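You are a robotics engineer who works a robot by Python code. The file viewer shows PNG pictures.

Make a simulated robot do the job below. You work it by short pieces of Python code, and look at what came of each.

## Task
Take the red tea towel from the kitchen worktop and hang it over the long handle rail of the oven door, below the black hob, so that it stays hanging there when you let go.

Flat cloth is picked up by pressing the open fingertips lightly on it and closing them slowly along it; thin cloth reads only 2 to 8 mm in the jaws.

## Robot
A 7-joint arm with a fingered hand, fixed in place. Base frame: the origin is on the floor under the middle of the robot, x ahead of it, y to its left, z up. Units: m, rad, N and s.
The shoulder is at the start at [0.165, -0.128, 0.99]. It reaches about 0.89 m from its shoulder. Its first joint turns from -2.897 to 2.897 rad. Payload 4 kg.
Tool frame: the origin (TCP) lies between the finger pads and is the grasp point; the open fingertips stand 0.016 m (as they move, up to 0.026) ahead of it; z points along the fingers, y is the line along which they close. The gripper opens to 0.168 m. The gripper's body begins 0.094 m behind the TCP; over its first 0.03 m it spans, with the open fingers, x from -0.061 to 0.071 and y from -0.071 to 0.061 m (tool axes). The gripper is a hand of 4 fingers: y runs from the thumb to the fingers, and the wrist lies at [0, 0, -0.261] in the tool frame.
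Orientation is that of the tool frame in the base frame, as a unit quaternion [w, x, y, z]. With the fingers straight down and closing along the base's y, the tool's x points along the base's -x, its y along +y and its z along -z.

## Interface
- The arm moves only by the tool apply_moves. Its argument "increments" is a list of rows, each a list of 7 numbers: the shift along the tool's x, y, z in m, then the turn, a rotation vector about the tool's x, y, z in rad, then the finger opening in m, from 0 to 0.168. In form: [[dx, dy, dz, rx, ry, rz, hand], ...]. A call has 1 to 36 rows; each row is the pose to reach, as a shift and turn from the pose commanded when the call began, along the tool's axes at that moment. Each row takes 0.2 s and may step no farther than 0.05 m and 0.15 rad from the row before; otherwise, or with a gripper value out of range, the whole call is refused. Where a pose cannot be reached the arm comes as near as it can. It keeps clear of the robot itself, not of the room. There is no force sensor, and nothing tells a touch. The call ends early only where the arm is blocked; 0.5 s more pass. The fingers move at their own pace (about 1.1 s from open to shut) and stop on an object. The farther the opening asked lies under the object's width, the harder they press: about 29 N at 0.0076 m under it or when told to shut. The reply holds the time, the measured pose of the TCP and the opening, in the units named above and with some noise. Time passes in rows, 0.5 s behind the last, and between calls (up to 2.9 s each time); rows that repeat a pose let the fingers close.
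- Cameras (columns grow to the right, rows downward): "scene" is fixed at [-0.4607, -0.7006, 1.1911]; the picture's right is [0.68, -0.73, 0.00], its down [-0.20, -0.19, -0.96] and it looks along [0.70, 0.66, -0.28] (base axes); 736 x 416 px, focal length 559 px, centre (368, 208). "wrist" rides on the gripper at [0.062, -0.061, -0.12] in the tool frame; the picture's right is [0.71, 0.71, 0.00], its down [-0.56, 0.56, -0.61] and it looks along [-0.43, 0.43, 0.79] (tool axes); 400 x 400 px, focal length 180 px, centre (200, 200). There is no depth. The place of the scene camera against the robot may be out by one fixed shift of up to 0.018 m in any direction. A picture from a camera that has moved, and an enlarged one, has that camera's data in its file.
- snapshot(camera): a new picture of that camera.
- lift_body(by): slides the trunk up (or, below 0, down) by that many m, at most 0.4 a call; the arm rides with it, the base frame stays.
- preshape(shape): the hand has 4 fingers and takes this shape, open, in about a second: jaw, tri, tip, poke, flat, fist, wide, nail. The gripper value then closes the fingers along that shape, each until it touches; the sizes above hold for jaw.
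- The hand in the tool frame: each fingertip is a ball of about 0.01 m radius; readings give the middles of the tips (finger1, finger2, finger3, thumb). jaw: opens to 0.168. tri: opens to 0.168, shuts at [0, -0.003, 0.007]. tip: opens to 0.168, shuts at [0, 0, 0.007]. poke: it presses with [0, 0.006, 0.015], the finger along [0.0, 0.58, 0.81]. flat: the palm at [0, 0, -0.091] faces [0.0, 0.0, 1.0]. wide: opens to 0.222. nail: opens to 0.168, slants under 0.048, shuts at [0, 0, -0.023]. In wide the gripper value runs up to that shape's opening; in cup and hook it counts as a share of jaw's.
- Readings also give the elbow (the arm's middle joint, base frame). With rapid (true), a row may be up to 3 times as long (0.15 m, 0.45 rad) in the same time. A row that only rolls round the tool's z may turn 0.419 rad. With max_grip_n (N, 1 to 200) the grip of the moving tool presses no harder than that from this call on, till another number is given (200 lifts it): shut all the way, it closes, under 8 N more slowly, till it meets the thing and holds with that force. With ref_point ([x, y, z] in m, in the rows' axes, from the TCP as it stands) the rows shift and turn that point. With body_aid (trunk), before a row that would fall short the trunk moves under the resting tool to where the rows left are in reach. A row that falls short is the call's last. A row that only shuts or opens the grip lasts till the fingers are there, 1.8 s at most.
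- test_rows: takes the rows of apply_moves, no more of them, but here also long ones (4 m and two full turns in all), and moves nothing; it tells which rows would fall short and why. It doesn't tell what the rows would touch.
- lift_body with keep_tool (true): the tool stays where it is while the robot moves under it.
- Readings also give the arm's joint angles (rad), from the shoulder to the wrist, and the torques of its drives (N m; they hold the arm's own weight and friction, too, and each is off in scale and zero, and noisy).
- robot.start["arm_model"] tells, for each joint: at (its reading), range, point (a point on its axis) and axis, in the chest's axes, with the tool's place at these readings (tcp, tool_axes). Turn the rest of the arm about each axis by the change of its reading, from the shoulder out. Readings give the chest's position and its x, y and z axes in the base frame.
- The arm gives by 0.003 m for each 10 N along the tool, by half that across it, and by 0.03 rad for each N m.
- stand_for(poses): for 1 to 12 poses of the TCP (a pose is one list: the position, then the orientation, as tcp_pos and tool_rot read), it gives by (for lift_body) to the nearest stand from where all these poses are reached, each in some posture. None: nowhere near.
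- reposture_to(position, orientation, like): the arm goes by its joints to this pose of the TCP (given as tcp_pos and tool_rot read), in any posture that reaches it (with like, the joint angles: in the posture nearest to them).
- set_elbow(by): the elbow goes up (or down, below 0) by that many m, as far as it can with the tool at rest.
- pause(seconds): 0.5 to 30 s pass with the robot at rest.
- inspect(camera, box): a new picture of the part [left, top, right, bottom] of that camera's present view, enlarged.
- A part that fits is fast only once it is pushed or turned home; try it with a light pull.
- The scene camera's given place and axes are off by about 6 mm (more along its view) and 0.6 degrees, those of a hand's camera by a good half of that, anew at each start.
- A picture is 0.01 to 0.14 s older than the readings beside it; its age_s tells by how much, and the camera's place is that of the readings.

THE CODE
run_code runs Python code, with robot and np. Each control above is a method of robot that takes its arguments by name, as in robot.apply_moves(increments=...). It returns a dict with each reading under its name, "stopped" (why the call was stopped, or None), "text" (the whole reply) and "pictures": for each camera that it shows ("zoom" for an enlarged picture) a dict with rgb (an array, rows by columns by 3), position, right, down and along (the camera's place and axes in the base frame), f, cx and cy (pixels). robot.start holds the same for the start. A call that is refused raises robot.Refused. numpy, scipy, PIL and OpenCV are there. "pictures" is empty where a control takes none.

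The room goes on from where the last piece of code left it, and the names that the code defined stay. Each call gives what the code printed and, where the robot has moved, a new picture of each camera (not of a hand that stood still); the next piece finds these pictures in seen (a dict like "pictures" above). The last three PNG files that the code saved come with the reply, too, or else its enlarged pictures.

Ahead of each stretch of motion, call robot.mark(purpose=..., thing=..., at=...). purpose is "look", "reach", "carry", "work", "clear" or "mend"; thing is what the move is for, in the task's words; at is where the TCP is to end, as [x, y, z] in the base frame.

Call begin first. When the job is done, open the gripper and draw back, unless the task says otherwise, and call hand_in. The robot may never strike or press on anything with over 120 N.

Request:
begin()

```text
The code runs in /workdir/runs/start0.
time: 0.0
tcp_pos: [0.395, -0.0283, 1.1092]
tool_rot: [0.0, 0.0, 1.0, 0.0]
width: 0.1676
shape: jaw
fingertips: [[0.0926, 0.0005, 0.007], [0.0002, 0.0931, 0.0074], [-0.0937, -0.0002, 0.0067], [0.0001, -0.0932, 0.0071]]
joint angles: [0.883, -1.096, -0.222, 1.792, -0.716, 1.573, -0.642]
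joint torques: [-0.24, 0.16, -4.89, -6.52, -0.03, 0.07, -0.01]
elbow: [0.1434, -0.1339, 1.3327]
trunk travel left (down, up): [-0.553, 0.037]
chest position: [-0.0006, -0.0007, 1.0696]
chest axes: [[1.0, 0.0, 0.0], [0.0, 1.0, 0.0], [0.0, 0.0, 1.0]]
at 0 s; pictures: scene, wrist
```

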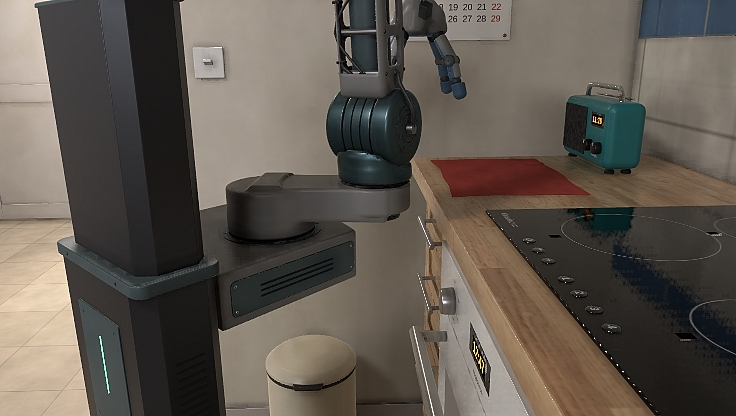

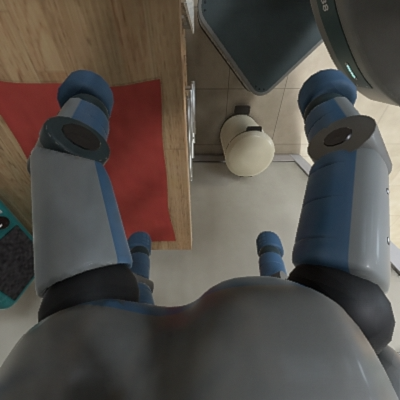

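```python
import json
print({k:(v if k not in('pictures',) else None) for k,v in robot.start.items()})
for c,p in robot.start['pictures'].items():
    print(c,{k:v for k,v in p.items() if k!='rgb'})
r=robot.inspect(camera='scene',box=[380,130,620,230])
print({k:v for k,v in r['pictures']['zoom'].items() if k!='rgb'})
r2=robot.inspect(camera='scene',box=[360,200,600,416])
```

```text
{'stopped': None, 'text': 'time: 0.0\ntcp_pos: [0.395, -0.0283, 1.1092]\ntool_rot: [0.0, 0.0, 1.0, 0.0]\nwidth: 0.1676\nshape: jaw\nfingertips: [[0.0926, 0.0005, 0.007], [0.0002, 0.0931, 0.0074], [-0.0937, -0.0002, 0.0067], [0.0001, -0.0932, 0.0071]]\njoint angles: [0.883, -1.096, -0.222, 1.792, -0.716, 1.573, -0.642]\njoint torques: [-0.24, 0.16, -4.89, -6.52, -0.03, 0.07, -0.01]\nelbow: [0.1434, -0.1339, 1.3327]\ntrunk travel left (down, up): [-0.553, 0.037]\nchest position: [-0.0006, -0.0007, 1.0696]\nchest axes: [[1.0, 0.0, 0.0], [0.0, 1.0, 0.0], [0.0, 0.0, 1.0]]', 'time': 0.0, 'tcp_pos': [0.395, -0.0283, 1.1092], 'tool_rot': [0.0, 0.0, 1.0, 0.0], 'width': 0.1676, 'shape': 'jaw', 'fingertips': [[0.0926, 0.0005, 0.007], [0.0002, 0.0931, 0.0074], [-0.0937, -0.0002, 0.0067], [0.0001, -0.0932, 0.0071]], 'joint angles': [0.883, -1.096, -0.222, 1.792, -0.716, 1.573, -0.642], 'joint torques': [-0.24, 0.16, -4.89, -6.52, -0.03, 0.07, -0.01], 'elbow': [0.1434, -0.1339, 1.3327], 'trunk travel left (down, up)': [-0.553, 0.037], 'chest position': [-0.0006, -0.0007, 1.0696], 'chest axes': [[1.0, 0.0, 0.0], [0.0, 1.0, 0.0], [0.0, 0.0, 1.0]], 'pictures': None, 'arm_model': {'at': [0.88244, -1.09624, -0.22218, 1.7921, -0.71506, 1.57167, -0.64176], 'range': [[-2.86234, 2.86234], [-2.35619, 2.35619], [-1.46608, 2.05949], [0.03491, 2.56563], [-1.46608, 1.46608], [-2.00713, 2.00713], [-3.00197, 3.00197]], 'point':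 [[0.06, 0.0, -0.1597], [0.1655, -0.1282, -0.0797], [0.1655, -0.1282, 0.0001], [0.1432, -0.133, 0.2638], [0.3499, -0.0881, 0.3], [0.3947, -0.0281, 0.3], [0.3948, -0.0282, 0.23]], 'axis': [[0.0, 0.0, -1.0], [0.0, 0.0, -1.0], [-0.2123, 0.9772, 0.0], [-0.2123, 0.9772, 0.0], [0.001, 0.0002, -1.0], [-0.801, 0.5987, -0.0007], [0.0005, -0.0005, -1.0]], 'slides': [False, False, False, False, False, False, False], 'tcp': [0.3949, -0.0283, 0.0392], 'tool_axes': [[-1.0, 0.0001, -0.0005], [0.0001, 1.0, -0.0005], [0.0005, -0.0005, -1.0]]}}
scene {'position': array([-0.4607, -0.7006,  1.1911]), 'right': array([ 0.6819, -0.7314,  0.    ]), 'down': array([-0.2015, -0.1879, -0.9613]), 'along': array([ 0.7031,  0.6555, -0.2755]), 'f': 559.3, 'cx': 368.0, 'cy': 208.0, 'age_s': 0.106}
wrist {'position': array([ 0.3332, -0.0897,  1.2284]), 'right': array([-0.7066,  0.7076, -0.002 ]), 'down': array([0.5572, 0.5582, 0.6147]), 'along': array([ 0.436 ,  0.4333, -0.7887]), 'f': 179.6, 'cx': 200.0, 'cy': 200.0, 'age_s': 0.039}
{'position': array([-0.4607, -0.7006,  1.1911]), 'right': array([ 0.6819, -0.7314,  0.    ]), 'down': array([-0.2015, -0.1879, -0.9613]), 'along': array([ 0.7031,  0.6555, -0.2755]), 'f': 1715.2, 'cx': -36.8, 'cy': 293.9, 'age_s': 0.106}
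at 0 s; pictures: 002_zoom.png, 003_zoom.png
```

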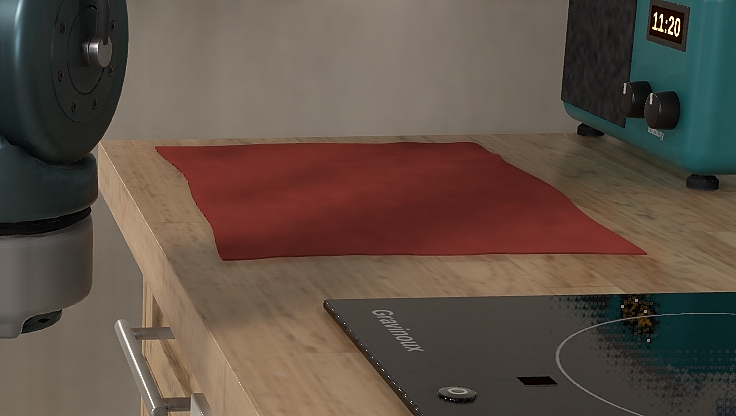

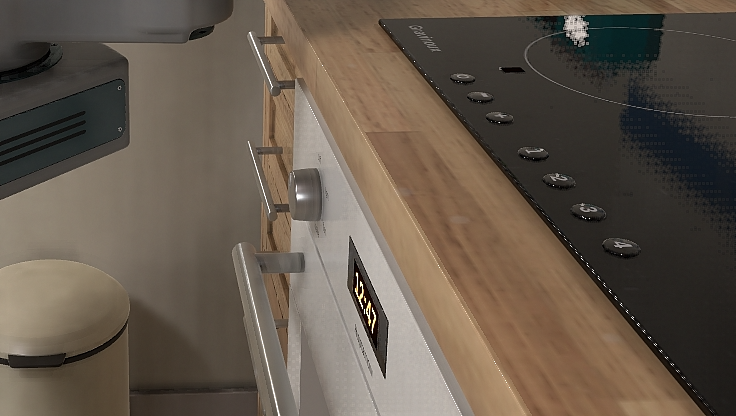

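```python
from PIL import Image
import os
print(os.getcwd())
S0=robot.start['pictures']['scene']; W0=robot.start['pictures']['wrist']
def ray(p,u,v):
    d=p['along']+p['right']*(u-p['cx'])/p['f']+p['down']*(v-p['cy'])/p['f']
    return np.array(p['position']),d/np.linalg.norm(d)
def onz(p,u,v,z):
    o,d=ray(p,u,v); return o+d*(z-o[2])/d[2]
def proj(p,X):
    d=np.array(X)-p['position']; z=d@p['along']
    return np.array([p['cx']+p['f']*(d@p['right'])/z,p['cy']+p['f']*(d@p['down'])/z])
def tri(*rs):
    A=np.zeros((3,3));b=np.zeros(3)
    for o,d in rs:
        M=np.eye(3)-np.outer(d,d);A+=M;b+=M@o
    X=np.linalg.solve(A,b)
    return X,[np.linalg.norm(np.cross(X-o,d)) for o,d in rs]
ZS1=r['pictures']['zoom']; ZS2=r2['pictures']['zoom']
ZW1=robot.inspect(camera='wrist',box=[0,0,260,260])['pictures']['zoom']
ZW2=robot.inspect(camera='wrist',box=[130,0,270,140])['pictures']['zoom']
ZW3=robot.inspect(camera='wrist',box=[110,170,230,290])['pictures']['zoom']
print(ZW1['rgb'].shape)
```

```text
/workdir/runs/start0
(400, 400, 3)
at 0 s; pictures: 004_zoom.png, 005_zoom.png, 006_zoom.png
```

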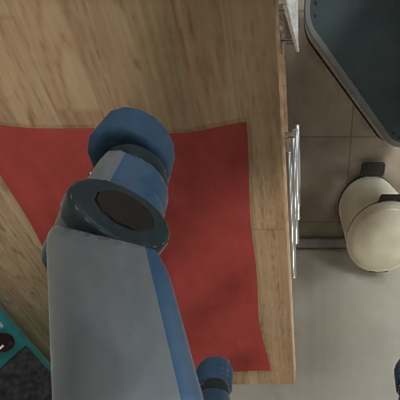

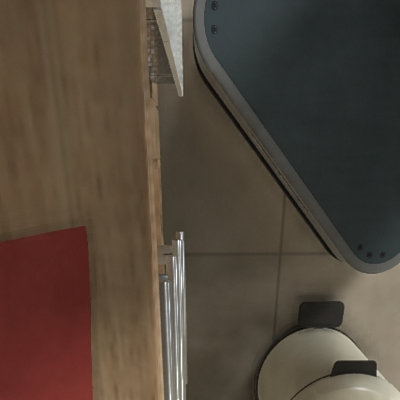

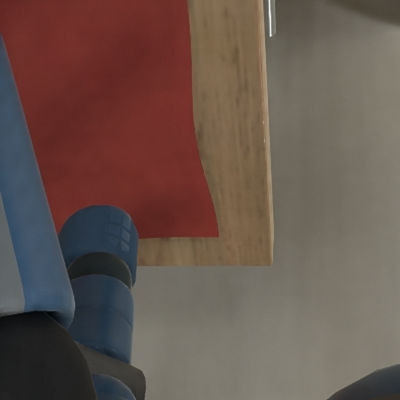

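```python
np.set_printoptions(precision=4,suppress=True)
A,e=tri(ray(ZS1,222,260),ray(ZW2,86,226));print('near front',A,e)
B,e=tri(ray(ZS1,156,147),ray(ZW3,218,236));print('far front',B,e)
C,e=tri(ray(ZS1,101,141),ray(ZW3,270,265));print('counter corner',C,e)
Hn,e=tri(ray(ZS2,276,94),ray(ZW2,180,233));print('drawer handle near end',Hn,e)
for z in (0.88,0.9,0.92):
    print(z,[onz(ZS1,*q,z)[:2] for q in [(222,260),(156,147),(477,142),(647,254),(101,141),(324,300)]])
    print(z,[onz(ZW2,86,226,z)[:2],onz(ZW3,218,236,z)[:2],onz(ZW3,270,265,z)[:2]])
```

```text
near front [ 0.3916 -0.1185  0.9198] [np.float64(0.003906318042102867), np.float64(0.003906318042102914)]
far front [0.6484 0.1257 0.9214] [np.float64(0.0049308485501733616), np.float64(0.004930848550173369)]
counter corner [0.647  0.1811 0.9199] [np.float64(0.004627211279613164), np.float64(0.004627211279613287)]
drawer handle near end [ 0.3719 -0.0838  0.8132] [np.float64(0.008922906033607918), np.float64(0.00892290603360789)]
0.88 [array([ 0.5217, -0.0349]), array([0.8229, 0.2486]), array([1.0513, 0.0398]), array([ 0.7433, -0.248 ]), array([0.8109, 0.3049]), array([ 0.4827, -0.1418])]
0.88 [array([ 0.3963, -0.1186]), array([0.6873, 0.159 ]), array([0.6849, 0.2207])]
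0.9 [array([ 0.4585, -0.0777]), array([0.7404, 0.1876]), array([ 0.9541, -0.0078]), array([ 0.6659, -0.2771]), array([0.7292, 0.2403]), array([ 0.4221, -0.1777])]
0.9 [array([ 0.3927, -0.117 ]), array([0.667 , 0.1448]), array([0.6647, 0.2029])]
0.92 [array([ 0.3954, -0.1205]), array([0.6579, 0.1266]), array([ 0.8569, -0.0554]), array([ 0.5885, -0.3062]), array([0.6474, 0.1756]), array([ 0.3614, -0.2137])]
0.92 [array([ 0.3891, -0.1153]), array([0.6466, 0.1305]), array([0.6445, 0.1851])]
at 0 s; pictures: none, as the robot has not moved
```

```python
ZS3=robot.inspect(camera='scene',box=[390,310,510,416])['pictures']['zoom']
ZS4=robot.inspect(camera='scene',box=[390,200,510,320])['pictures']['zoom']
ZS5=robot.inspect(camera='scene',box=[380,0,500,110])['pictures']['zoom']
for z in (ZS3,ZS4,ZS5): print(z['rgb'].shape,z['f'],z['cx'],z['cy'])
```

```text
(416, 736, 3) 2195.0 46.2 -400.3
(416, 736, 3) 1938.9 83.7 27.7
(416, 736, 3) 2115.2 95.7 786.6
at 0 s; pictures: 007_zoom.png, 008_zoom.png, 009_zoom.png
```

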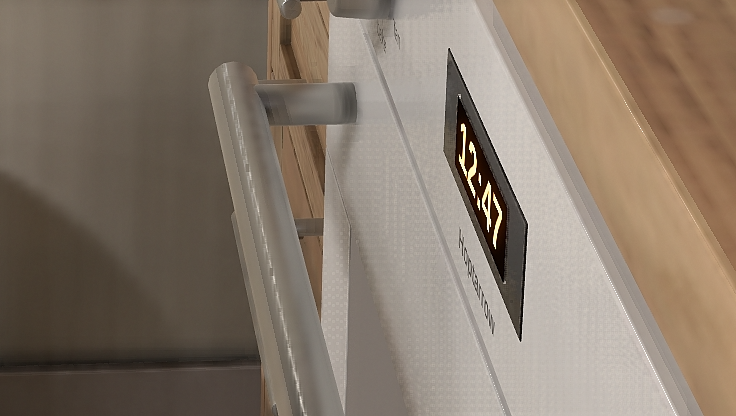

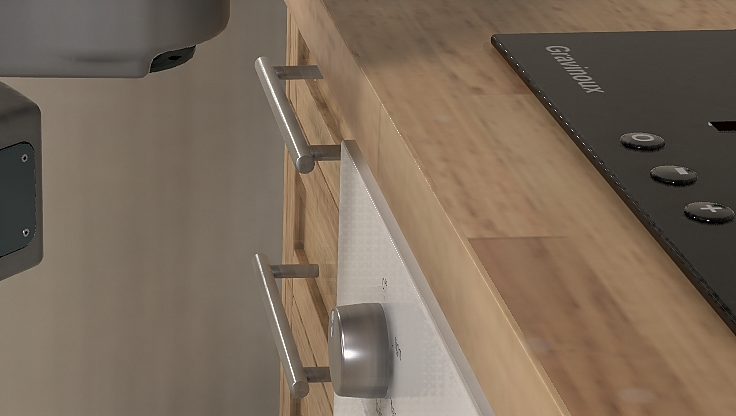

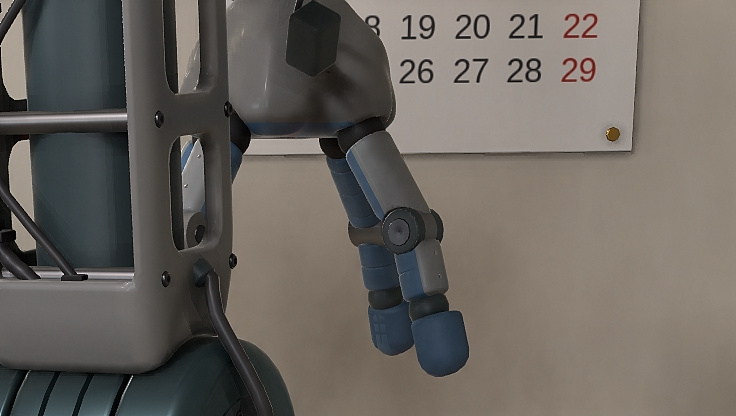

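```python
print(proj(ZS5,[0.395,-0.1215,1.102]),proj(ZS5,[0.4887,-0.0285,1.102]))
# counter top edge: scene points
pts=[onz(ZS1,101,141,.92),onz(ZS4,382,105,.92),onz(ZS4,468,238,.92),onz(ZS4,585,414,.92),onz(ZS2,366,133,.92),onz(ZS2,513,414,.92)]
for p in pts: print(p)
P=np.array(pts)[:,:2];c=P.mean(0);U,Sg,Vt=np.linalg.svd(P-c);print(Vt[0],np.degrees(np.arctan2(Vt[0][1],Vt[0][0])),(P-c)@Vt[1])
# wrist edge
for q in [(ZW2,139,0),(ZW2,146,120),(ZW2,159,399),(ZW3,256,0),(ZW3,270,265)]:
    print(onz(*q,.92))
# hob edge
h=[onz(ZS4,493,37,.926),onz(ZS4,735,322,.926),onz(ZS2,712,414,.926),onz(S0,735,205,.926)]
print(h, np.degrees(np.arctan2(*(h[0]-h[2])[[1,0]])),np.degrees(np.arctan2(*(h[3]-h[0])[[1,0]])))
```

```text
[432.0747 375.2809] [386.6988 353.4502]
[0.6474 0.1756 0.92  ]
[ 0.2304 -0.238   0.92  ]
[ 0.1221 -0.3507  0.92  ]
[ 0.0265 -0.4516  0.92  ]
[ 0.121  -0.3515  0.92  ]
[-0.0927 -0.5541  0.92  ]
[-0.7087 -0.7055] -135.13134269702167 [-0.0009 -0.0019  0.0016  0.0056  0.0014 -0.0058]
[ 0.3121 -0.1468  0.92  ]
[ 0.3379 -0.1204  0.92  ]
[ 0.4278 -0.0311  0.92  ]
[0.4698 0.01   0.92  ]
[0.6445 0.1851 0.92  ]
[array([ 0.34  , -0.2272,  0.926 ]), array([ 0.1065, -0.4607,  0.926 ]), array([-0.0479, -0.6141,  0.926 ]), array([ 0.6686, -0.5274,  0.926 ])] 44.92170175976944 -42.422242025643506
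at 0 s; pictures: none, as the robot has not moved
```

```python
ZW4=robot.inspect(camera='wrist',box=[160,0,230,70])['pictures']['zoom']
s2=np.sqrt(.5)
def uvz(X): X=np.array(X); return np.array([(X[0]+X[1])*s2,(X[0]-X[1])*s2,X[2]])
def xyz(q): return np.array([(q[0]+q[1])*s2,(q[0]-q[1])*s2,q[2]])
def onv(p,a,b,v):
    o,d=ray(p,a,b); o2,d2=uvz(o),uvz(d); return o2+d2*(v-o2[1])/d2[1]
def onu(p,a,b,u):
    o,d=ray(p,a,b); o2,d2=uvz(o),uvz(d); return o2+d2*(u-o2[0])/d2[0]
for v in (0.32,0.33,0.34,0.35):
    print(v,'oven top corner',onv(ZS4,343,141,v),'post foot',onv(ZS3,352,103,v),'clock',onv(ZS3,448,49,v),onv(ZS3,526,222,v))
print(uvz(S0['position']),uvz(W0['position']))
print('hob corner',uvz(onz(ZS4,493,37,.926)))
print('clock centre', [onv(ZS3,483,190,v) for v in (0.32,0.33,0.34,0.35)])
```

```text
0.32 oven top corner [0.0264 0.32   0.892 ] post foot [-0.0347  0.32    0.7542] clock [-0.1921  0.32    0.8602] [-0.2936  0.32    0.8607]
0.33 oven top corner [0.0828 0.33   0.8721] post foot [0.0176 0.33   0.7252] clock [-0.1503  0.33    0.8382] [-0.2585  0.33    0.8387]
0.34 oven top corner [0.1391 0.34   0.8522] post foot [0.0699 0.34   0.6961] clock [-0.1084  0.34    0.8162] [-0.2234  0.34    0.8167]
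0.35 oven top corner [0.1955 0.35   0.8323] post foot [0.1222 0.35   0.667 ] clock [-0.0666  0.35    0.7942] [-0.1883  0.35    0.7947]
[-0.8212  0.1696  1.1911] [0.1722 0.299  1.2284]
hob corner [0.0798 0.4011 0.926 ]
clock centre [array([-0.2459,  0.32  ,  0.8419]), array([-0.2077,  0.33  ,  0.8187]), array([-0.1694,  0.34  ,  0.7954]), array([-0.1312,  0.35  ,  0.7722])]
at 0 s; pictures: 010_zoom.png
```

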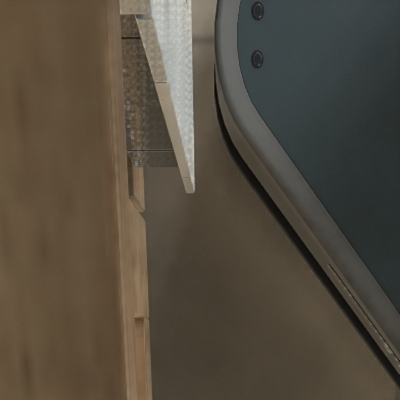

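```python
def corr(p,shift=None):
    q=dict(p); q['position']=np.array(p['position'])+SH; return q
SH=np.zeros(3)
X,e=tri(ray(ZS4,343,141),ray(ZW4,151,13));print(uvz(X),e)
SH=-0.0035*S0['right']+0.0098*S0['down']
X,e=tri(ray(corr(ZS4),343,141),ray(ZW4,151,13));print(uvz(X),e)
for nm,a,b in [('nf',(ZS1,222,260),(ZW2,86,226)),('ff',(ZS1,156,147),(ZW3,218,236)),('cc',(ZS1,101,141),(ZW3,270,265)),('dh',(ZS4,305,164),(ZW2,180,233))]:
    X,e=tri(ray(corr(a[0]),*a[1:]),ray(*b));print(nm,uvz(X),e)
for z in (0.0,0.1,0.12,0.15): print(z,uvz(onz(ZW4,194,192,z)))
```

```text
[0.1076 0.3264 0.8631] [np.float64(0.007918151003545771), np.float64(0.007918151003545844)]
[0.1062 0.325  0.8533] [np.float64(0.005968652783003663), np.float64(0.005968652783003619)]
nf [0.1941 0.3601 0.9098] [np.float64(0.0015258098622564133), np.float64(0.0015258098622563281)]
ff [0.5636 0.3706 0.9083] [np.float64(0.003146850330239228), np.float64(0.0031468503302391217)]
cc [0.6042 0.3294 0.9062] [np.float64(0.0034889140421420924), np.float64(0.003488914042142037)]
dh [0.2046 0.3205 0.8055] [np.float64(0.006837127978838568), np.float64(0.006837127978838602)]
0.0 [0.0671 0.3318 0.    ]
0.1 [0.0756 0.3292 0.1   ]
0.12 [0.0773 0.3286 0.12  ]
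0.15 [0.0799 0.3278 0.15  ]
at 0 s; pictures: none, as the robot has not moved
```

```python
from scipy.spatial.transform import Rotation as Rot
def Rq(q): return Rot.from_quat([q[1],q[2],q[3],q[0]]).as_matrix()
def qR(R):
    q=Rot.from_matrix(R).as_quat(); return [q[3],q[0],q[1],q[2]]
Uax=np.array([s2,s2,0]);Vax=np.array([s2,-s2,0]);Zax=np.array([0,0,1.])
def Rdown(psi,tilt=0,axis=None):
    p=np.radians(psi); y=np.array([np.cos(p),np.sin(p),0]); z=-Zax; x=np.cross(y,z)
    R=np.stack([x,y,z],1)
    if tilt:
        # fingers lean toward direction 'axis' (default +v)
        a=Vax if axis is None else np.array(axis)
        R=Rot.from_rotvec(np.cross(-Zax,a)*np.radians(tilt)).as_matrix()@R
    return R
cmd_p=np.array(robot.start['tcp_pos']); cmd_R=Rq(robot.start['tool_rot'])
def rows_for(poses,p0=None,R0=None):
    p0=cmd_p if p0 is None else p0; R0=cmd_R if R0 is None else R0
    return [[*map(float,R0.T@(p-p0)),*map(float,Rot.from_matrix(R0.T@R).as_rotvec()),float(w)] for p,R,w in poses]
for name,ug in (('near',0.245),('far',0.515)):
    poses=[(xyz([ug,0.5,0.98]),Rdown(45),0.06),(xyz([ug,0.5,0.925]),Rdown(45),0.06),(xyz([0.33,0.5,1.15]),Rdown(45),0.0),(xyz([0.25,0.48,1.26]),Rdown(30),0.0),(xyz([-0.17,0.33,1.26]),Rdown(-45),0.0),(xyz([-0.17,0.35,0.97]),Rdown(-45),0.0),(xyz([-0.17,0.26,0.82]),Rdown(-45,15),0.0),(xyz([-0.17,0.19,0.70]),Rdown(-45,0),0.0)]
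    t=robot.test_rows(increments=rows_for(poses)); print(name,t['text']); 
print(t.keys())
print('radio',uvz(onz(corr(ZS1),590,135,.91)),uvz(onz(corr(ZS1),702,189,.91)))
print('towel',[uvz(onz(corr(ZS1),*q,.91))[:2] for q in [(222,260),(156,147),(477,142),(647,254)]])
print('knob',onv(corr(ZS4),388,352,0.327))
```

```text
near would fall short: row 4, 5, 7, 8 (row 4: joint 6 at its end (1 is at the shoulder); short by 0.06 m and 0.122 rad; another posture of the arm reaches the last pose; with body_aid the robot looks for a place from which the rows are in reach)
fingertips at the last pose, as now bent (base frame): [[0.08, -0.189, 0.692], [0.08, -0.321, 0.692], [-0.052, -0.32, 0.692], [-0.052, -0.189, 0.692]]
far would fall short: row 4, 5 (row 4: joint 6 at its end (1 is at the shoulder); short by 0.062 m and 0.122 rad; another posture of the arm reaches the last pose; with body_aid the robot looks for a place from which the rows are in reach)
fingertips at the last pose, as now bent (base frame): [[0.08, -0.189, 0.692], [0.08, -0.321, 0.692], [-0.052, -0.32, 0.692], [-0.052, -0.189, 0.692]]
dict_keys(['stopped', 'text', 'would fall short', 'fingertips at the last pose, as now bent (base frame)', 'pictures'])
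radio [0.5947 0.7485 0.91  ] [0.3828 0.7486 0.91  ]
towel [array([0.194 , 0.3616]), array([0.555 , 0.3725]), array([0.5671, 0.6425]), array([0.1992, 0.63  ])]
knob [-0.0491  0.327   0.8099]
at 0 s; pictures: scene, wrist
```

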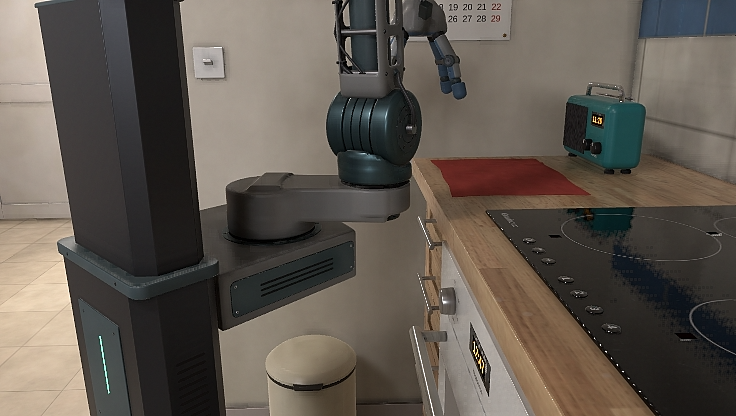

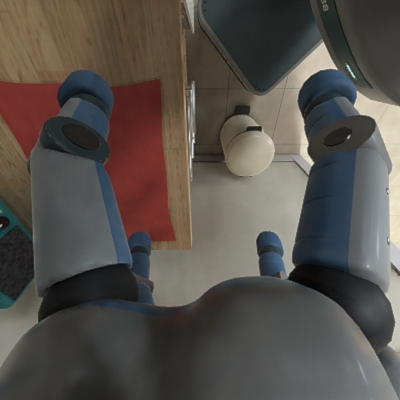

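```python
AM=robot.start['arm_model']; q0=np.array(AM['at']); lim=np.array(AM['range'])
PT=np.array(AM['point']);AX=np.array(AM['axis']);AX/=np.linalg.norm(AX,axis=1)[:,None]
chest=np.array(robot.start['chest position'])
T0=np.array(AM['tcp']);TR0=np.array(AM['tool_axes']).T
def fk(q,ch=None):
    ch=chest if ch is None else ch
    R=np.eye(3);t=np.zeros(3);pts=[]
    for i in range(7):
        pts.append(R@PT[i]+t+ch)
        Ri=Rot.from_rotvec(AX[i]*(q[i]-q0[i])).as_matrix()
        t=R@(PT[i]-Ri@PT[i])+t; R=R@Ri
    return R@T0+t+ch,R@TR0,np.array(pts)
from scipy.optimize import least_squares
def ik(p,R,qs,w=0.003,ch=None):
    def f(q):
        a,b,_=fk(q,ch); return np.r_[a-p,0.3*Rot.from_matrix(R.T@b).as_rotvec(),w*(q-qs)]
    s=least_squares(f,np.clip(qs,lim[:,0]+1e-3,lim[:,1]-1e-3),bounds=(lim[:,0],lim[:,1]))
    return s.x,np.linalg.norm(s.fun[:6])
def show(poses,qs=None):
    q=q0.copy() if qs is None else np.array(qs)
    from scipy.spatial.transform import Slerp
    pp,RR,_=fk(q)
    for p,R,w in poses:
        sl=Slerp([0,1],Rot.from_matrix([RR,R]))
        for s in np.linspace(0,1,6)[1:]:
            q,e=ik(pp+(p-pp)*s,sl(s).as_matrix(),q)
        pp,RR=p,R
        P=fk(q)[2]
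        print(uvz(p),np.round(q,2),'e%.4f'%e,'sh',np.round(uvz(P[2]),2),'el',np.round(uvz(P[3]),2),'wr',np.round(uvz(P[5]),2))
for ug in (0.245,0.51):
    poses=[(xyz([ug,0.5,0.925]),Rdown(45),0.06),(xyz([0.33,0.5,1.15]),Rdown(45),0.0),(xyz([0.25,0.48,1.26]),Rdown(30,25),0.0),(xyz([0.0,0.43,1.27]),Rdown(-15,30),0.0),(xyz([-0.2,0.35,1.26]),Rdown(-45,30),0.0),(xyz([-0.2,0.35,0.97]),Rdown(-45,15),0.0),(xyz([-0.2,0.26,0.82]),Rdown(-45,15),0.0),(xyz([-0.2,0.19,0.70]),Rdown(-45,0),0.0)]
    show(poses)
    print(robot.test_rows(increments=rows_for(poses))['text'])
```

```text
[0.245 0.5   0.925] [ 0.98 -0.87  0.32  1.81 -0.    1.01 -0.89] e0.0000 sh [0.01 0.21 1.07] el [0.08 0.3  1.31] wr [0.25 0.5  1.19]
[0.33 0.5  1.15] [ 0.63 -0.57  0.36  0.95  0.    1.83 -0.84] e0.0000 sh [0.07 0.21 1.07] el [0.15 0.3  1.3 ] wr [0.33 0.5  1.41]
[0.25 0.48 1.26] [ 0.66 -0.49  0.02  0.99 -0.93  1.88  0.16] e0.0000 sh [0.06 0.21 1.07] el [0.09 0.24 1.33] wr [0.25 0.37 1.5 ]
[0.   0.43 1.27] [ 1.43 -0.71 -0.44  1.45 -0.71  1.63  0.25] e0.0000 sh [-0.06  0.18  1.07] el [-0.06  0.1   1.32] wr [0.  0.3 1.5]
[-0.2   0.35  1.26] [ 2.13 -1.27 -0.3   1.33  1.14  1.61 -1.21] e0.0003 sh [-0.12  0.08  1.07] el [-0.12  0.04  1.33] wr [-0.2   0.22  1.49]
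[-0.2   0.35  0.97] [-0.66  2.36  1.12  0.27  1.47  1.78 -2.36] e0.0052 sh [0.21 0.06 1.07] el [0.01 0.22 1.15] wr [-0.2   0.29  1.22]
[-0.2   0.26  0.82] [-0.44  2.36  1.54  0.03  1.47  1.79 -2.62] e0.0631 sh [0.2  0.1  1.07] el [-0.04  0.21  1.04] wr [-0.27  0.24  1.08]
[-0.2   0.19  0.7 ] [-0.43  2.36  1.74  0.03  1.47  1.55 -2.61] e0.0703 sh [0.2  0.1  1.07] el [-0.03  0.21  0.99] wr [-0.27  0.23  0.98]
would fall short: row 6, 7, 8 (row 6: joint 2, 5 at its end (1 is at the shoulder); short by 0.023 m and 0.017 rad; another posture of the arm reaches the last pose; with body_aid the robot looks for a place from which the rows are in reach)
fingertips at the last pose, as now bent (base frame): [[0.059, -0.21, 0.692], [0.059, -0.342, 0.692], [-0.073, -0.342, 0.692], [-0.073, -0.21, 0.692]]
[0.51  0.5   0.925] [ 0.39 -0.53  0.84  0.97  0.    1.33 -0.64] e0.0001 sh [0.11 0.2  1.07] el [0.28 0.33 1.22] wr [0.51 0.5  1.19]
[0.33 0.5  1.15] [ 0.6  -0.53  0.35  0.97 -0.    1.82 -0.85] e0.0000 sh [0.07 0.21 1.07] el [0.15 0.3  1.3 ] wr [0.33 0.5  1.41]
[0.25 0.48 1.26] [ 0.61 -0.41  0.    1.02 -0.93  1.86  0.14] e0.0000 sh [0.07 0.21 1.07] el [0.09 0.24 1.33] wr [0.25 0.37 1.5 ]
[0.   0.43 1.27] [ 1.39 -0.67 -0.47  1.47 -0.65  1.62  0.18] e0.0000 sh [-0.05  0.18  1.07] el [-0.06  0.09  1.32] wr [0.  0.3 1.5]
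[-0.2   0.35  1.26] [ 2.12 -1.25 -0.31  1.34  1.14  1.62 -1.21] e0.0003 sh [-0.12  0.08  1.07] el [-0.12  0.04  1.33] wr [-0.2   0.22  1.49]
[-0.2   0.35  0.97] [-0.66  2.36  1.12  0.27  1.47  1.78 -2.36] e0.0052 sh [0.21 0.06 1.07] el [0.01 0.22 1.15] wr [-0.2   0.29  1.22]
[-0.2   0.26  0.82] [-0.44  2.36  1.54  0.03  1.47  1.79 -2.62] e0.0631 sh [0.2  0.1  1.07] el [-0.04  0.21  1.04] wr [-0.27  0.24  1.08]
[-0.2   0.19  0.7 ] [-0.43  2.36  1.74  0.03  1.47  1.55 -2.61] e0.0703 sh [0.2  0.1  1.07] el [-0.03  0.21  0.99] wr [-0.27  0.23  0.98]
would fall short: row 6, 7, 8 (row 6: joint 2, 5 at its end (1 is at the shoulder); short by 0.025 m and 0.017 rad; another posture of the arm reaches the last pose; with body_aid the robot looks for a place from which the rows are in reach)
fingertips at the last pose, as now bent (base frame): [[0.059, -0.21, 0.692], [0.059, -0.342, 0.692], [-0.073, -0.342, 0.692], [-0.073, -0.21, 0.692]]
at 0 s; pictures: scene, wrist
```

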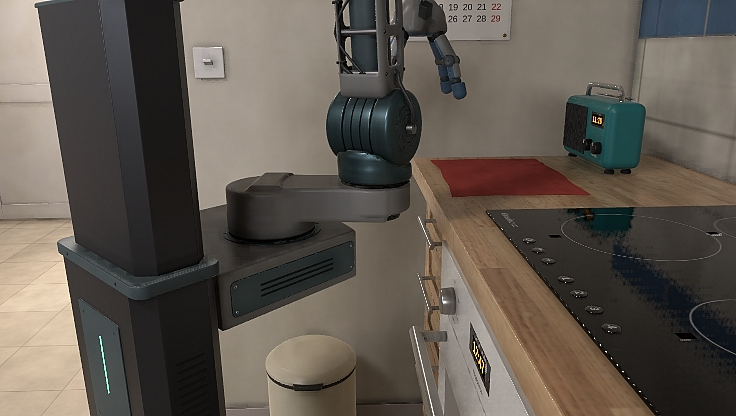

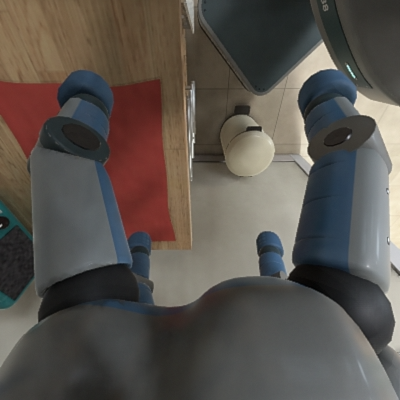

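```python
from scipy.spatial.transform import Slerp
from scipy.interpolate import PchipInterpolator, CubicSpline
cmd_w=0.168
def path(keys,n,ease=True):
    """keys: list of (p,R,w) after the present command; smooth curve, n rows"""
    K=[(cmd_p,cmd_R,cmd_w)]+list(keys)
    P=np.array([k[0] for k in K]); W=np.array([k[2] for k in K])
    Rs=Rot.from_matrix([k[1] for k in K])
    d=[max(np.linalg.norm(P[i+1]-P[i]),(Rs[i].inv()*Rs[i+1]).magnitude()/3,1e-4) for i in range(len(K)-1)]
    s=np.r_[0,np.cumsum(d)];s/=s[-1]
    PU=np.array([uvz(p) for p in P])
    f=PchipInterpolator(s,PU) if len(K)>2 else (lambda t:PU[0]+(PU[1]-PU[0])*t)
    sl=Slerp(s,Rs)
    t=np.arange(1,n+1)/n
    if ease:
        m=min(0.3,3.0/n); tt=np.linspace(0,1,1001); vel=np.minimum(1,np.minimum(tt,1-tt)/m)+0.02
        cs=np.r_[0,np.cumsum((vel[1:]+vel[:-1])/2)];cs/=cs[-1]; t=np.interp(t,tt,cs)
    t=np.clip(t,0,1)
    return [(xyz(f(a)),sl(a).as_matrix(),float(np.interp(a,s,W))) for a in t]
def steps(poses):
    L=[(cmd_p,cmd_R,0)]+poses
    return max(np.linalg.norm(L[i+1][0]-L[i][0]) for i in range(len(poses))),max(Rot.from_matrix(L[i][1].T@L[i+1][1]).magnitude() for i in range(len(poses)))
def go(poses,**kw):
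    global cmd_p,cmd_R,cmd_w,last
    last=robot.apply_moves(increments=rows_for(poses),**kw)
    cmd_p,cmd_R,cmd_w=poses[-1]
    print(last['text']); print('tcp uvz',uvz(last['tcp_pos']),'cmd',uvz(cmd_p),'stopped',last['stopped'])
    return last
robot.mark(purpose='reach',thing='red tea towel',at=list(map(float,xyz([0.508,0.507,0.926]))))
r=robot.preshape(shape='tip'); print(r['text'])
ps=path([(xyz([0.45,0.46,1.02]),Rdown(55),0.085),(xyz([0.508,0.507,0.965]),Rdown(45),0.062)],11)
print(steps(ps)); t=robot.test_rows(increments=rows_for(ps)); print(t['text'])
```

```text
time: 0.9
tcp_pos: [0.395, -0.0283, 1.1092]
tool_rot: [0.0, 0.0, 1.0, 0.0]
width: 0.1676
shape: tip
fingertips: [[0.1205, 0.0001, -0.0095], [0.0002, 0.0931, 0.0074], [-0.1202, -0.0002, -0.0099], [0.0001, -0.0932, 0.0071]]
joint angles: [0.883, -1.096, -0.222, 1.792, -0.716, 1.573, -0.642]
joint torques: [-0.31, 0.06, -4.94, -6.46, -0.03, 0.07, -0.01]
elbow: [0.1434, -0.1339, 1.3327]
trunk travel left (down, up): [-0.553, 0.037]
chest position: [-0.0006, -0.0007, 1.0696]
chest axes: [[1.0, 0.0, 0.0], [0.0, 1.0, 0.0], [0.0, 0.0, 1.0]]
(np.float64(0.04500330135468913), 0.10233959082762353)
every row is in reach
fingertips at the last pose, as now bent (base frame): [[0.633, 0.085, 0.973], [0.783, 0.066, 0.958], [0.802, -0.084, 0.974], [0.652, -0.065, 0.958]]
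at 1 s; pictures: scene, wrist
```

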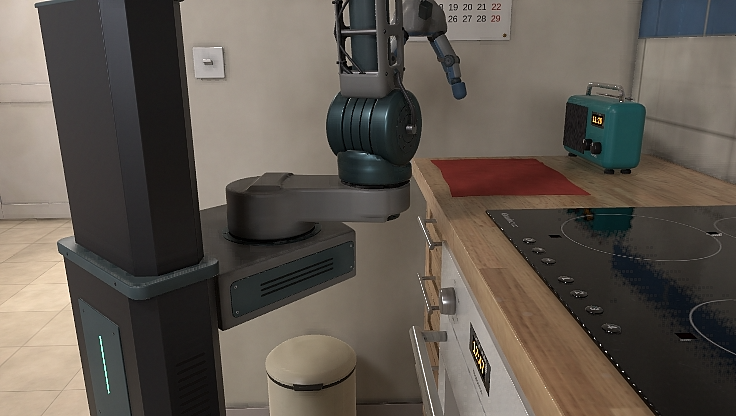

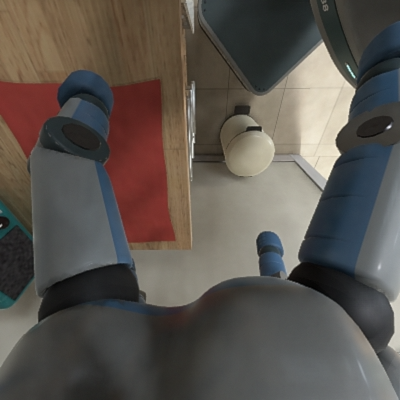

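```python
go(ps)
ZA=robot.inspect(camera='scene',box=[430,100,570,200])['pictures']['zoom']
WA=robot.snapshot(camera='wrist')['pictures']['wrist']
ZWA=robot.inspect(camera='wrist',box=[160,120,360,320])['pictures']['zoom']
RA=last
```

```text
time: 3.9
tcp_pos: [0.7168, -0.0001, 0.9642]
tool_rot: [0.001, 0.383, 0.924, 0.001]
width: 0.0588
shape: tip
fingertips: [[0.1231, -0.0012, -0.0118], [0.0007, 0.0354, 0.0046], [-0.1227, -0.0008, -0.0122], [-0.001, -0.038, 0.0056]]
joint angles: [0.052, -0.072, 0.735, 1.014, -0.002, 1.389, -0.763]
joint torques: [0.12, -0.37, -16.17, -6.52, -0.03, -0.02, -0.07]
elbow: [0.4248, -0.0026, 1.2388]
joints allow a turn about the tool's z of: [4.538, -2.967]
trunk travel left (down, up): [-0.553, 0.037]
chest position: [-0.0005, -0.0006, 1.0698]
chest axes: [[1.0, 0.0, -0.0001], [0.0, 1.0, -0.0001], [0.0001, 0.0001, 1.0]]
tcp uvz [0.5068 0.5069 0.9642] cmd [0.508 0.507 0.965] stopped None
at 4 s; pictures: scene, wrist, 021_zoom.png, 023_zoom.png
```

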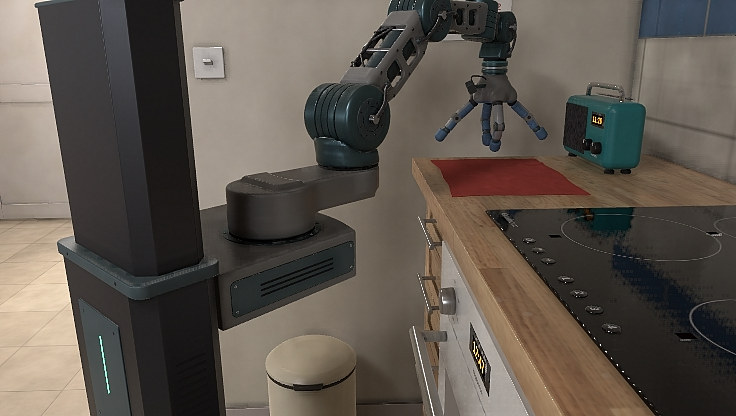

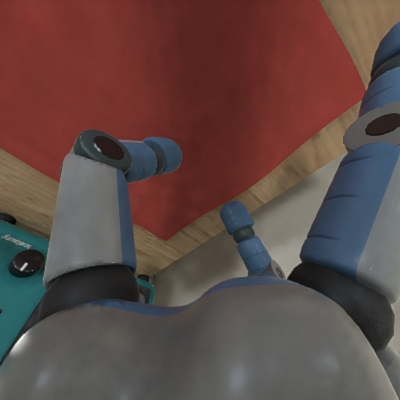

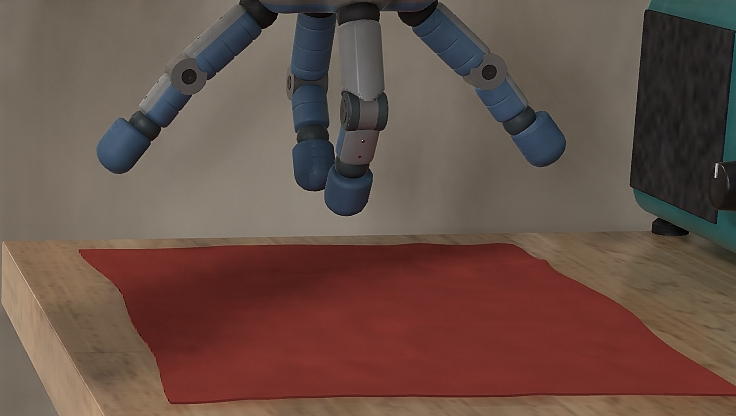

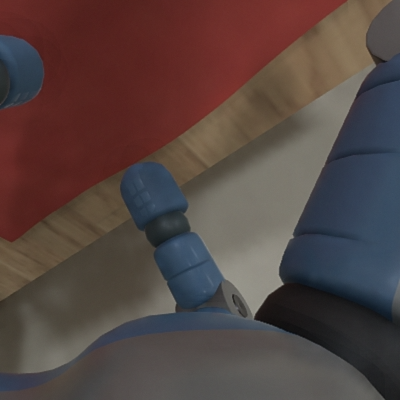

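```python
def tips(r): 
    R=Rq(r['tool_rot']); return np.array(r['tcp_pos'])+np.array(r['fingertips'])@R.T
for X,o in zip(tips(RA),[(119,152),(314,170),(544,145),(347,194)]):
    print(uvz(X),proj(ZA,X),o)
for z in (0.90,0.905,0.91,0.915,0.92):
    print(z,'far edge W0',uvz(onz(ZW3,200,265,z))[:2],'WA',uvz(onz(ZWA,0,300,z))[:2],uvz(onz(ZWA,120,226,z))[:2],uvz(onz(ZWA,355,70,z))[:2],
      'towel edge',uvz(onz(ZWA,13,240,z))[:2],uvz(onz(ZWA,120,172,z))[:2],uvz(onz(ZWA,200,118,z))[:2],uvz(onz(ZWA,345,0,z))[:2],'W0 towel',uvz(onz(ZW3,218,236,z))[:2])
ZWB=robot.inspect(camera='wrist',box=[280,0,400,120])['pictures']['zoom']
```

```text
[0.5056 0.3838 0.9759] [109.6686 170.8863] (119, 152)
[0.5422 0.5062 0.9597] [303.9132 186.8936] (314, 170)
[0.5059 0.6296 0.9765] [531.3769 167.2976] (544, 145)
[0.4688 0.5079 0.9585] [337.2758 210.6592] (347, 194)
0.9 far edge W0 [0.6136 0.3886] WA [0.6127 0.7177] [0.6147 0.5703] [0.6102 0.3966] towel edge [0.5673 0.6408] [0.5742 0.5349] [0.5763 0.4734] [0.5694 0.3866] W0 towel [0.574  0.3693]
0.905 far edge W0 [0.6069 0.3872] WA [0.6082 0.7103] [0.6101 0.5669] [0.6058 0.3979] towel edge [0.564  0.6354] [0.5708 0.5325] [0.5728 0.4727] [0.5661 0.3882] W0 towel [0.5679 0.3682]
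0.91 far edge W0 [0.6002 0.3859] WA [0.6037 0.7029] [0.6056 0.5635] [0.6013 0.3992] towel edge [0.5607 0.6301] [0.5673 0.53  ] [0.5693 0.4719] [0.5627 0.3897] W0 towel [0.5618 0.3671]
0.915 far edge W0 [0.5935 0.3845] WA [0.5992 0.6955] [0.601  0.5601] [0.5969 0.4005] towel edge [0.5574 0.6248] [0.5638 0.5276] [0.5657 0.4711] [0.5594 0.3913] W0 towel [0.5556 0.3661]
0.92 far edge W0 [0.5867 0.3831] WA [0.5947 0.6881] [0.5964 0.5566] [0.5924 0.4018] towel edge [0.5541 0.6195] [0.5604 0.5251] [0.5622 0.4703] [0.5561 0.3929] W0 towel [0.5495 0.365 ]
at 4 s; pictures: 025_zoom.png
```

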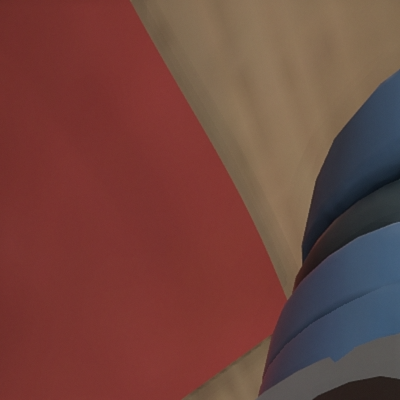

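```python
def shifted(p,du,dv):
    q=dict(p);q['cx']=p['cx']+du*p['f'];q['cy']=p['cy']+dv*p['f'];return q
du,dv=10.4/ZA['f'],-18.7/ZA['f']; print(du,dv,ZA['f'], 7/ZS5['f'],-19/ZS5['f'])
ZAc=shifted(ZA,du,dv)
g=ZA['rgb'].astype(int)
for col in (40,150,314,450,580):
    print(col,[tuple(g[r,col]) for r in range(232,246,2)])
print(onu(ZAc,4,241,0.605),onu(ZAc,314,237,0.606),onu(ZAc,600,232,0.607))
print(onu(ZAc,80,249,0.563),onu(ZAc,514,243,0.563),onu(ZAc,169,403,0.194))
```

```text
0.004469850002148967 -0.008037134138479392 2326.7 0.0033093797276853255 -0.008982602118003027
40 [(np.int64(116), np.int64(106), np.int64(93)), (np.int64(116), np.int64(106), np.int64(94)), (np.int64(116), np.int64(105), np.int64(92)), (np.int64(116), np.int64(106), np.int64(92)), (np.int64(119), np.int64(104), np.int64(87)), (np.int64(129), np.int64(103), np.int64(80)), (np.int64(132), np.int64(106), np.int64(82))]
150 [(np.int64(134), np.int64(124), np.int64(113)), (np.int64(132), np.int64(122), np.int64(109)), (np.int64(132), np.int64(122), np.int64(108)), (np.int64(133), np.int64(118), np.int64(101)), (np.int64(133), np.int64(110), np.int64(87)), (np.int64(133), np.int64(109), np.int64(85)), (np.int64(131), np.int64(107), np.int64(83))]
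314 [(np.int64(139), np.int64(130), np.int64(119)), (np.int64(139), np.int64(128), np.int64(118)), (np.int64(120), np.int64(105), np.int64(90)), (np.int64(115), np.int64(96), np.int64(80)), (np.int64(110), np.int64(92), np.int64(75)), (np.int64(116), np.int64(97), np.int64(80)), (np.int64(126), np.int64(94), np.int64(79))]
450 [(np.int64(101), np.int64(92), np.int64(82)), (np.int64(97), np.int64(84), np.int64(68)), (np.int64(97), np.int64(81), np.int64(63)), (np.int64(95), np.int64(78), np.int64(62)), (np.int64(95), np.int64(77), np.int64(61)), (np.int64(93), np.int64(76), np.int64(59)), (np.int64(105), np.int64(77), np.int64(63))]
580 [(np.int64(102), np.int64(88), np.int64(70)), (np.int64(107), np.int64(89), np.int64(69)), (np.int64(108), np.int64(90), np.int64(69)), (np.int64(111), np.int64(92), np.int64(71)), (np.int64(105), np.int64(87), np.int64(66)), (np.int64(111), np.int64(91), np.int64(71)), (np.int64(115), np.int64(95), np.int64(73))]
[0.605  0.3289 0.9043] [0.606  0.5243 0.9053] [0.607  0.7064 0.907 ]
[0.563  0.3707 0.9075] [0.563  0.6372 0.9093] [0.194  0.3599 0.9115]
at 4 s; pictures: none, as the robot has not moved
```

```python
robot.mark(purpose='reach',thing='red tea towel',at=list(map(float,xyz([0.515,0.501,0.922]))))
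ps=[(xyz([0.511,0.504,0.953]),Rdown(45),0.062),(xyz([0.514,0.502,0.939]),Rdown(45),0.062),(xyz([0.515,0.501,0.930]),Rdown(45),0.062),(xyz([0.515,0.501,0.925]),Rdown(45),0.062),(xyz([0.515,0.501,0.922]),Rdown(45),0.062)]
go(ps)
ZB=robot.inspect(camera='scene',box=[440,120,560,188])['pictures']['zoom']
ZWC=robot.inspect(camera='wrist',box=[120,100,300,280])['pictures']['zoom']
```

```text
time: 5.0
tcp_pos: [0.7182, 0.0081, 0.9284]
tool_rot: [0.004, 0.383, 0.924, 0.0]
width: 0.0626
shape: tip
fingertips: [[0.124, 0.0004, -0.0137], [-0.0001, 0.0391, 0.0061], [-0.1238, -0.0002, -0.0131], [0.0004, -0.0404, 0.0074]]
joint angles: [0.047, -0.086, 0.759, 1.101, 0.007, 1.274, -0.752]
joint torques: [-0.31, -0.43, -10.58, -3.21, 0.01, -0.3, -0.01]
elbow: [0.4304, 0.0037, 1.2336]
joints allow a turn about the tool's z of: [3.84, -2.269]
trunk travel left (down, up): [-0.553, 0.037]
chest position: [-0.0014, 0.0, 1.0687]
chest axes: [[1.0, 0.0, 0.001], [0.0, 1.0, -0.0001], [-0.001, 0.0001, 1.0]]
tcp uvz [0.5136 0.5021 0.9284] cmd [0.515 0.501 0.922] stopped None
at 5 s; pictures: scene, wrist, 027_zoom.png, 028_zoom.png
```

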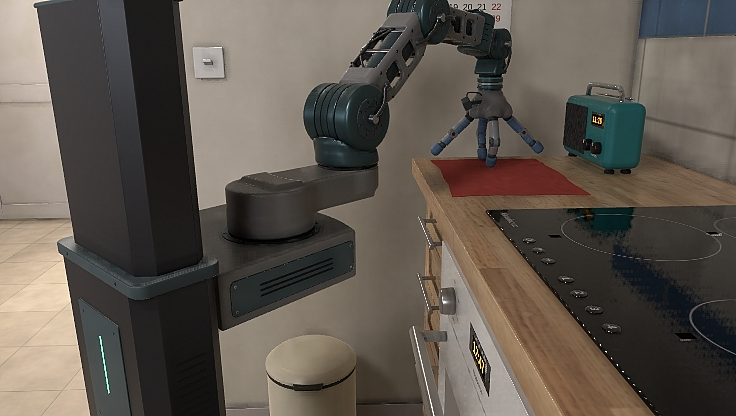

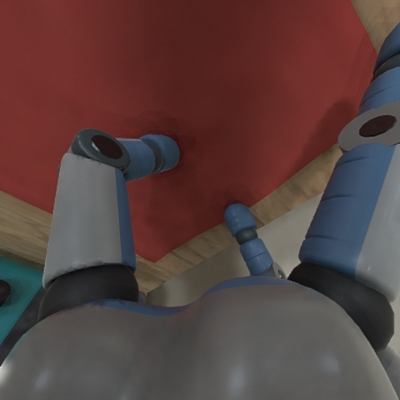

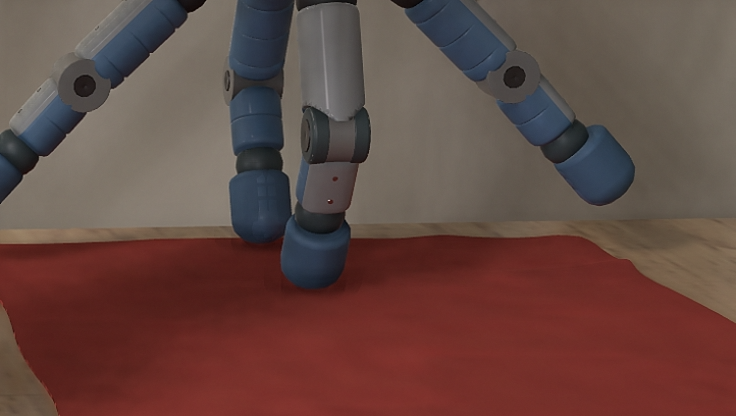

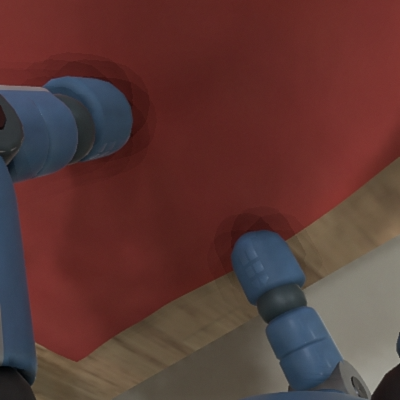

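```python
ws=np.linspace(0.062,0,10)[1:]
zs=[0.9235,0.9245,0.9245,0.9245,0.9245,0.9245,0.9245,0.925,0.925]
ps=[(xyz([0.515,0.501,z]),Rdown(45),w) for z,w in zip(zs,ws)]
ps.append((ps[-1][0],ps[-1][1],0.0))
go(ps)
ZB=robot.inspect(camera='scene',box=[425,115,595,210])['pictures']['zoom']
ZWC=robot.inspect(camera='wrist',box=[120,100,300,280])['pictures']['zoom']
```

```text
time: 8.6
tcp_pos: [0.718, 0.0105, 0.9248]
tool_rot: [0.001, 0.384, 0.924, 0.001]
width: 0.0254
shape: tip
fingertips: [[0.0992, 0.0003, 0.0038], [-0.0007, 0.0047, -0.0015], [-0.0983, -0.0002, 0.0049], [-0.0004, -0.013, 0.0016]]
joint angles: [0.047, -0.084, 0.763, 1.101, -0.003, 1.272, -0.747]
joint torques: [-0.28, 0.15, -15.69, -6.88, -0.11, 0.08, 0.04]
elbow: [0.4333, -0.0013, 1.2361]
joints allow a turn about the tool's z of: [3.84, -2.269]
trunk travel left (down, up): [-0.553, 0.037]
chest position: [-0.0008, -0.0007, 1.0687]
chest axes: [[1.0, 0.0, 0.0], [0.0, 1.0, -0.0001], [0.0, 0.0001, 1.0]]
tcp uvz [0.5151 0.5003 0.9248] cmd [0.515 0.501 0.925] stopped None
at 9 s; pictures: scene, wrist, 031_zoom.png, 032_zoom.png
```

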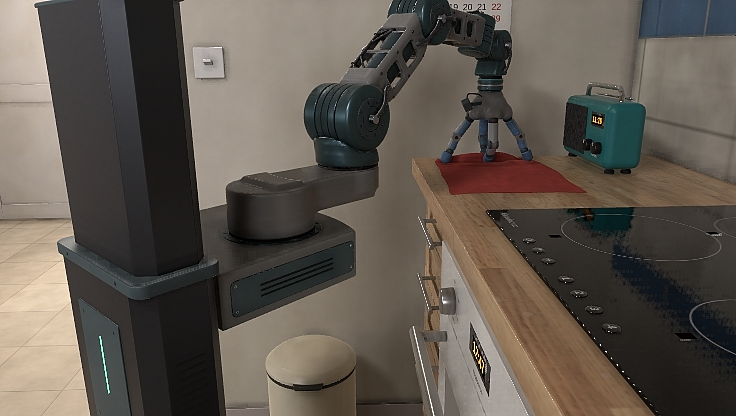

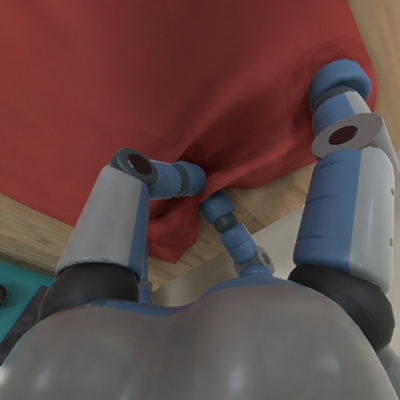

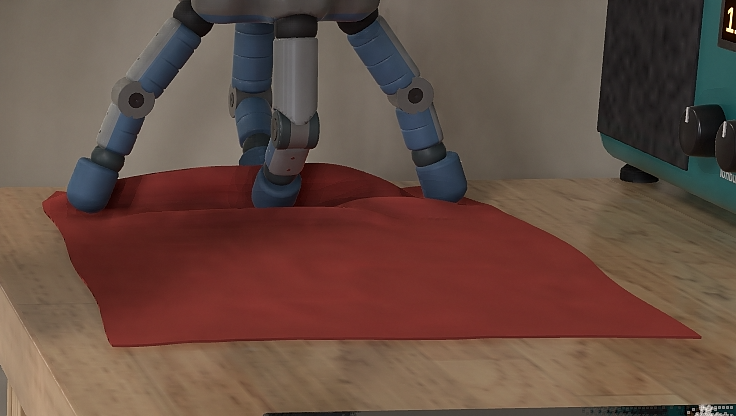

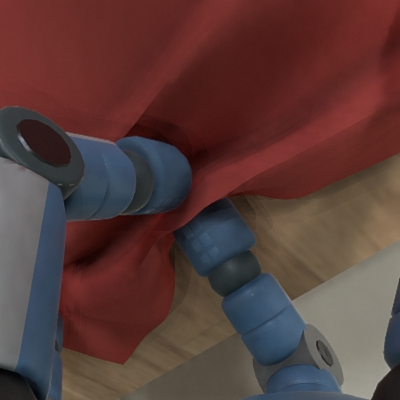

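```python
def dirv(a): # angle from +v toward -u
    a=np.radians(a); return np.cos(a)*Vax-np.sin(a)*Uax
def K(u,v,z,psi,tilt=0,a=0,w=0.0): return (xyz([u,v,z]),Rdown(psi,tilt,dirv(a)),w)
qn=np.array(last['joint angles'])
import io,contextlib
def test(poses):
    t=robot.test_rows(increments=rows_for(poses)); return t['text'].split('\n')[0]
for tl in (15,20,25):
    keys=[K(0.49,0.50,0.98,45),K(0.38,0.50,1.10,45),K(0.25,0.49,1.22,30,tl*0.8,-15),K(0.1,0.46,1.255,0,tl,5),K(-0.08,0.40,1.255,-30,tl,40),K(-0.2,0.34,1.25,-45,tl,60),K(-0.2,0.34,1.15,-45,tl/3,60),K(-0.2,0.35,0.97,-45),K(-0.2,0.30,0.93,-45),K(-0.2,0.25,0.82,-45),K(-0.2,0.19,0.70,-45)]
    print(tl,test(keys))
show(keys,qn)
```

```text
15 every row is in reach
20 every row is in reach
25 every row is in reach
[0.49 0.5  0.98] [ 0.07 -0.08  0.65  1.1  -0.    1.39 -0.77] e0.0000 sh [0.15 0.17 1.07] el [0.28 0.3  1.26] wr [0.49 0.5  1.24]
[0.38 0.5  1.1 ] [ 0.18 -0.05  0.33  1.17 -0.    1.64 -0.92] e0.0000 sh [0.14 0.18 1.07] el [0.21 0.27 1.31] wr [0.38 0.5  1.36]
[0.25 0.49 1.22] [ 0.18  0.34 -0.17  1.39 -0.38  1.58 -0.66] e0.0000 sh [0.14 0.18 1.07] el [0.13 0.17 1.33] wr [0.23 0.4  1.47]
[0.1   0.46  1.255] [ 0.42  0.42 -0.44  1.51 -0.22  1.64 -0.62] e0.0000 sh [0.1  0.2  1.07] el [0.1  0.12 1.32] wr [0.11 0.35 1.49]
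[-0.08   0.4    1.255] [ 0.76  0.66 -0.54  1.57 -0.25  1.69 -0.65] e0.0000 sh [0.05 0.21 1.07] el [0.11 0.12 1.31] wr [-0.01  0.32  1.49]
[-0.2   0.34  1.25] [ 1.07  0.72 -0.53  1.58 -0.22  1.65 -0.78] e0.0000 sh [-0.01  0.2   1.07] el [0.08 0.15 1.31] wr [-0.1   0.28  1.49]
[-0.2   0.34  1.15] [ 1.08  0.71 -0.42  1.82 -0.21  1.6  -0.8 ] e0.0000 sh [-0.01  0.2   1.07] el [0.06 0.16 1.32] wr [-0.17  0.32  1.41]
[-0.2   0.35  0.97] [ 0.91  0.87 -0.16  2.22 -0.    1.08 -1.  ] e0.0000 sh [0.02 0.21 1.07] el [0.03 0.2  1.33] wr [-0.2   0.35  1.23]
[-0.2   0.3   0.93] [ 0.98  0.96 -0.21  2.43 -0.    0.93 -1.15] e0.0000 sh [0.01 0.21 1.07] el [0.03 0.2  1.33] wr [-0.2   0.3   1.19]
[-0.2   0.25  0.82] [ 0.91  1.26  0.14  2.57 -0.    0.44 -1.38] e0.0000 sh [0.02 0.21 1.07] el [-0.05  0.22  1.32] wr [-0.2   0.25  1.08]
[-0.2   0.19  0.7 ] [ 0.96  1.47  0.69  2.51 -0.   -0.06 -1.65] e0.0000 sh [0.01 0.21 1.07] el [-0.18  0.19  1.25] wr [-0.2   0.19  0.96]
at 9 s; pictures: scene, wrist
```

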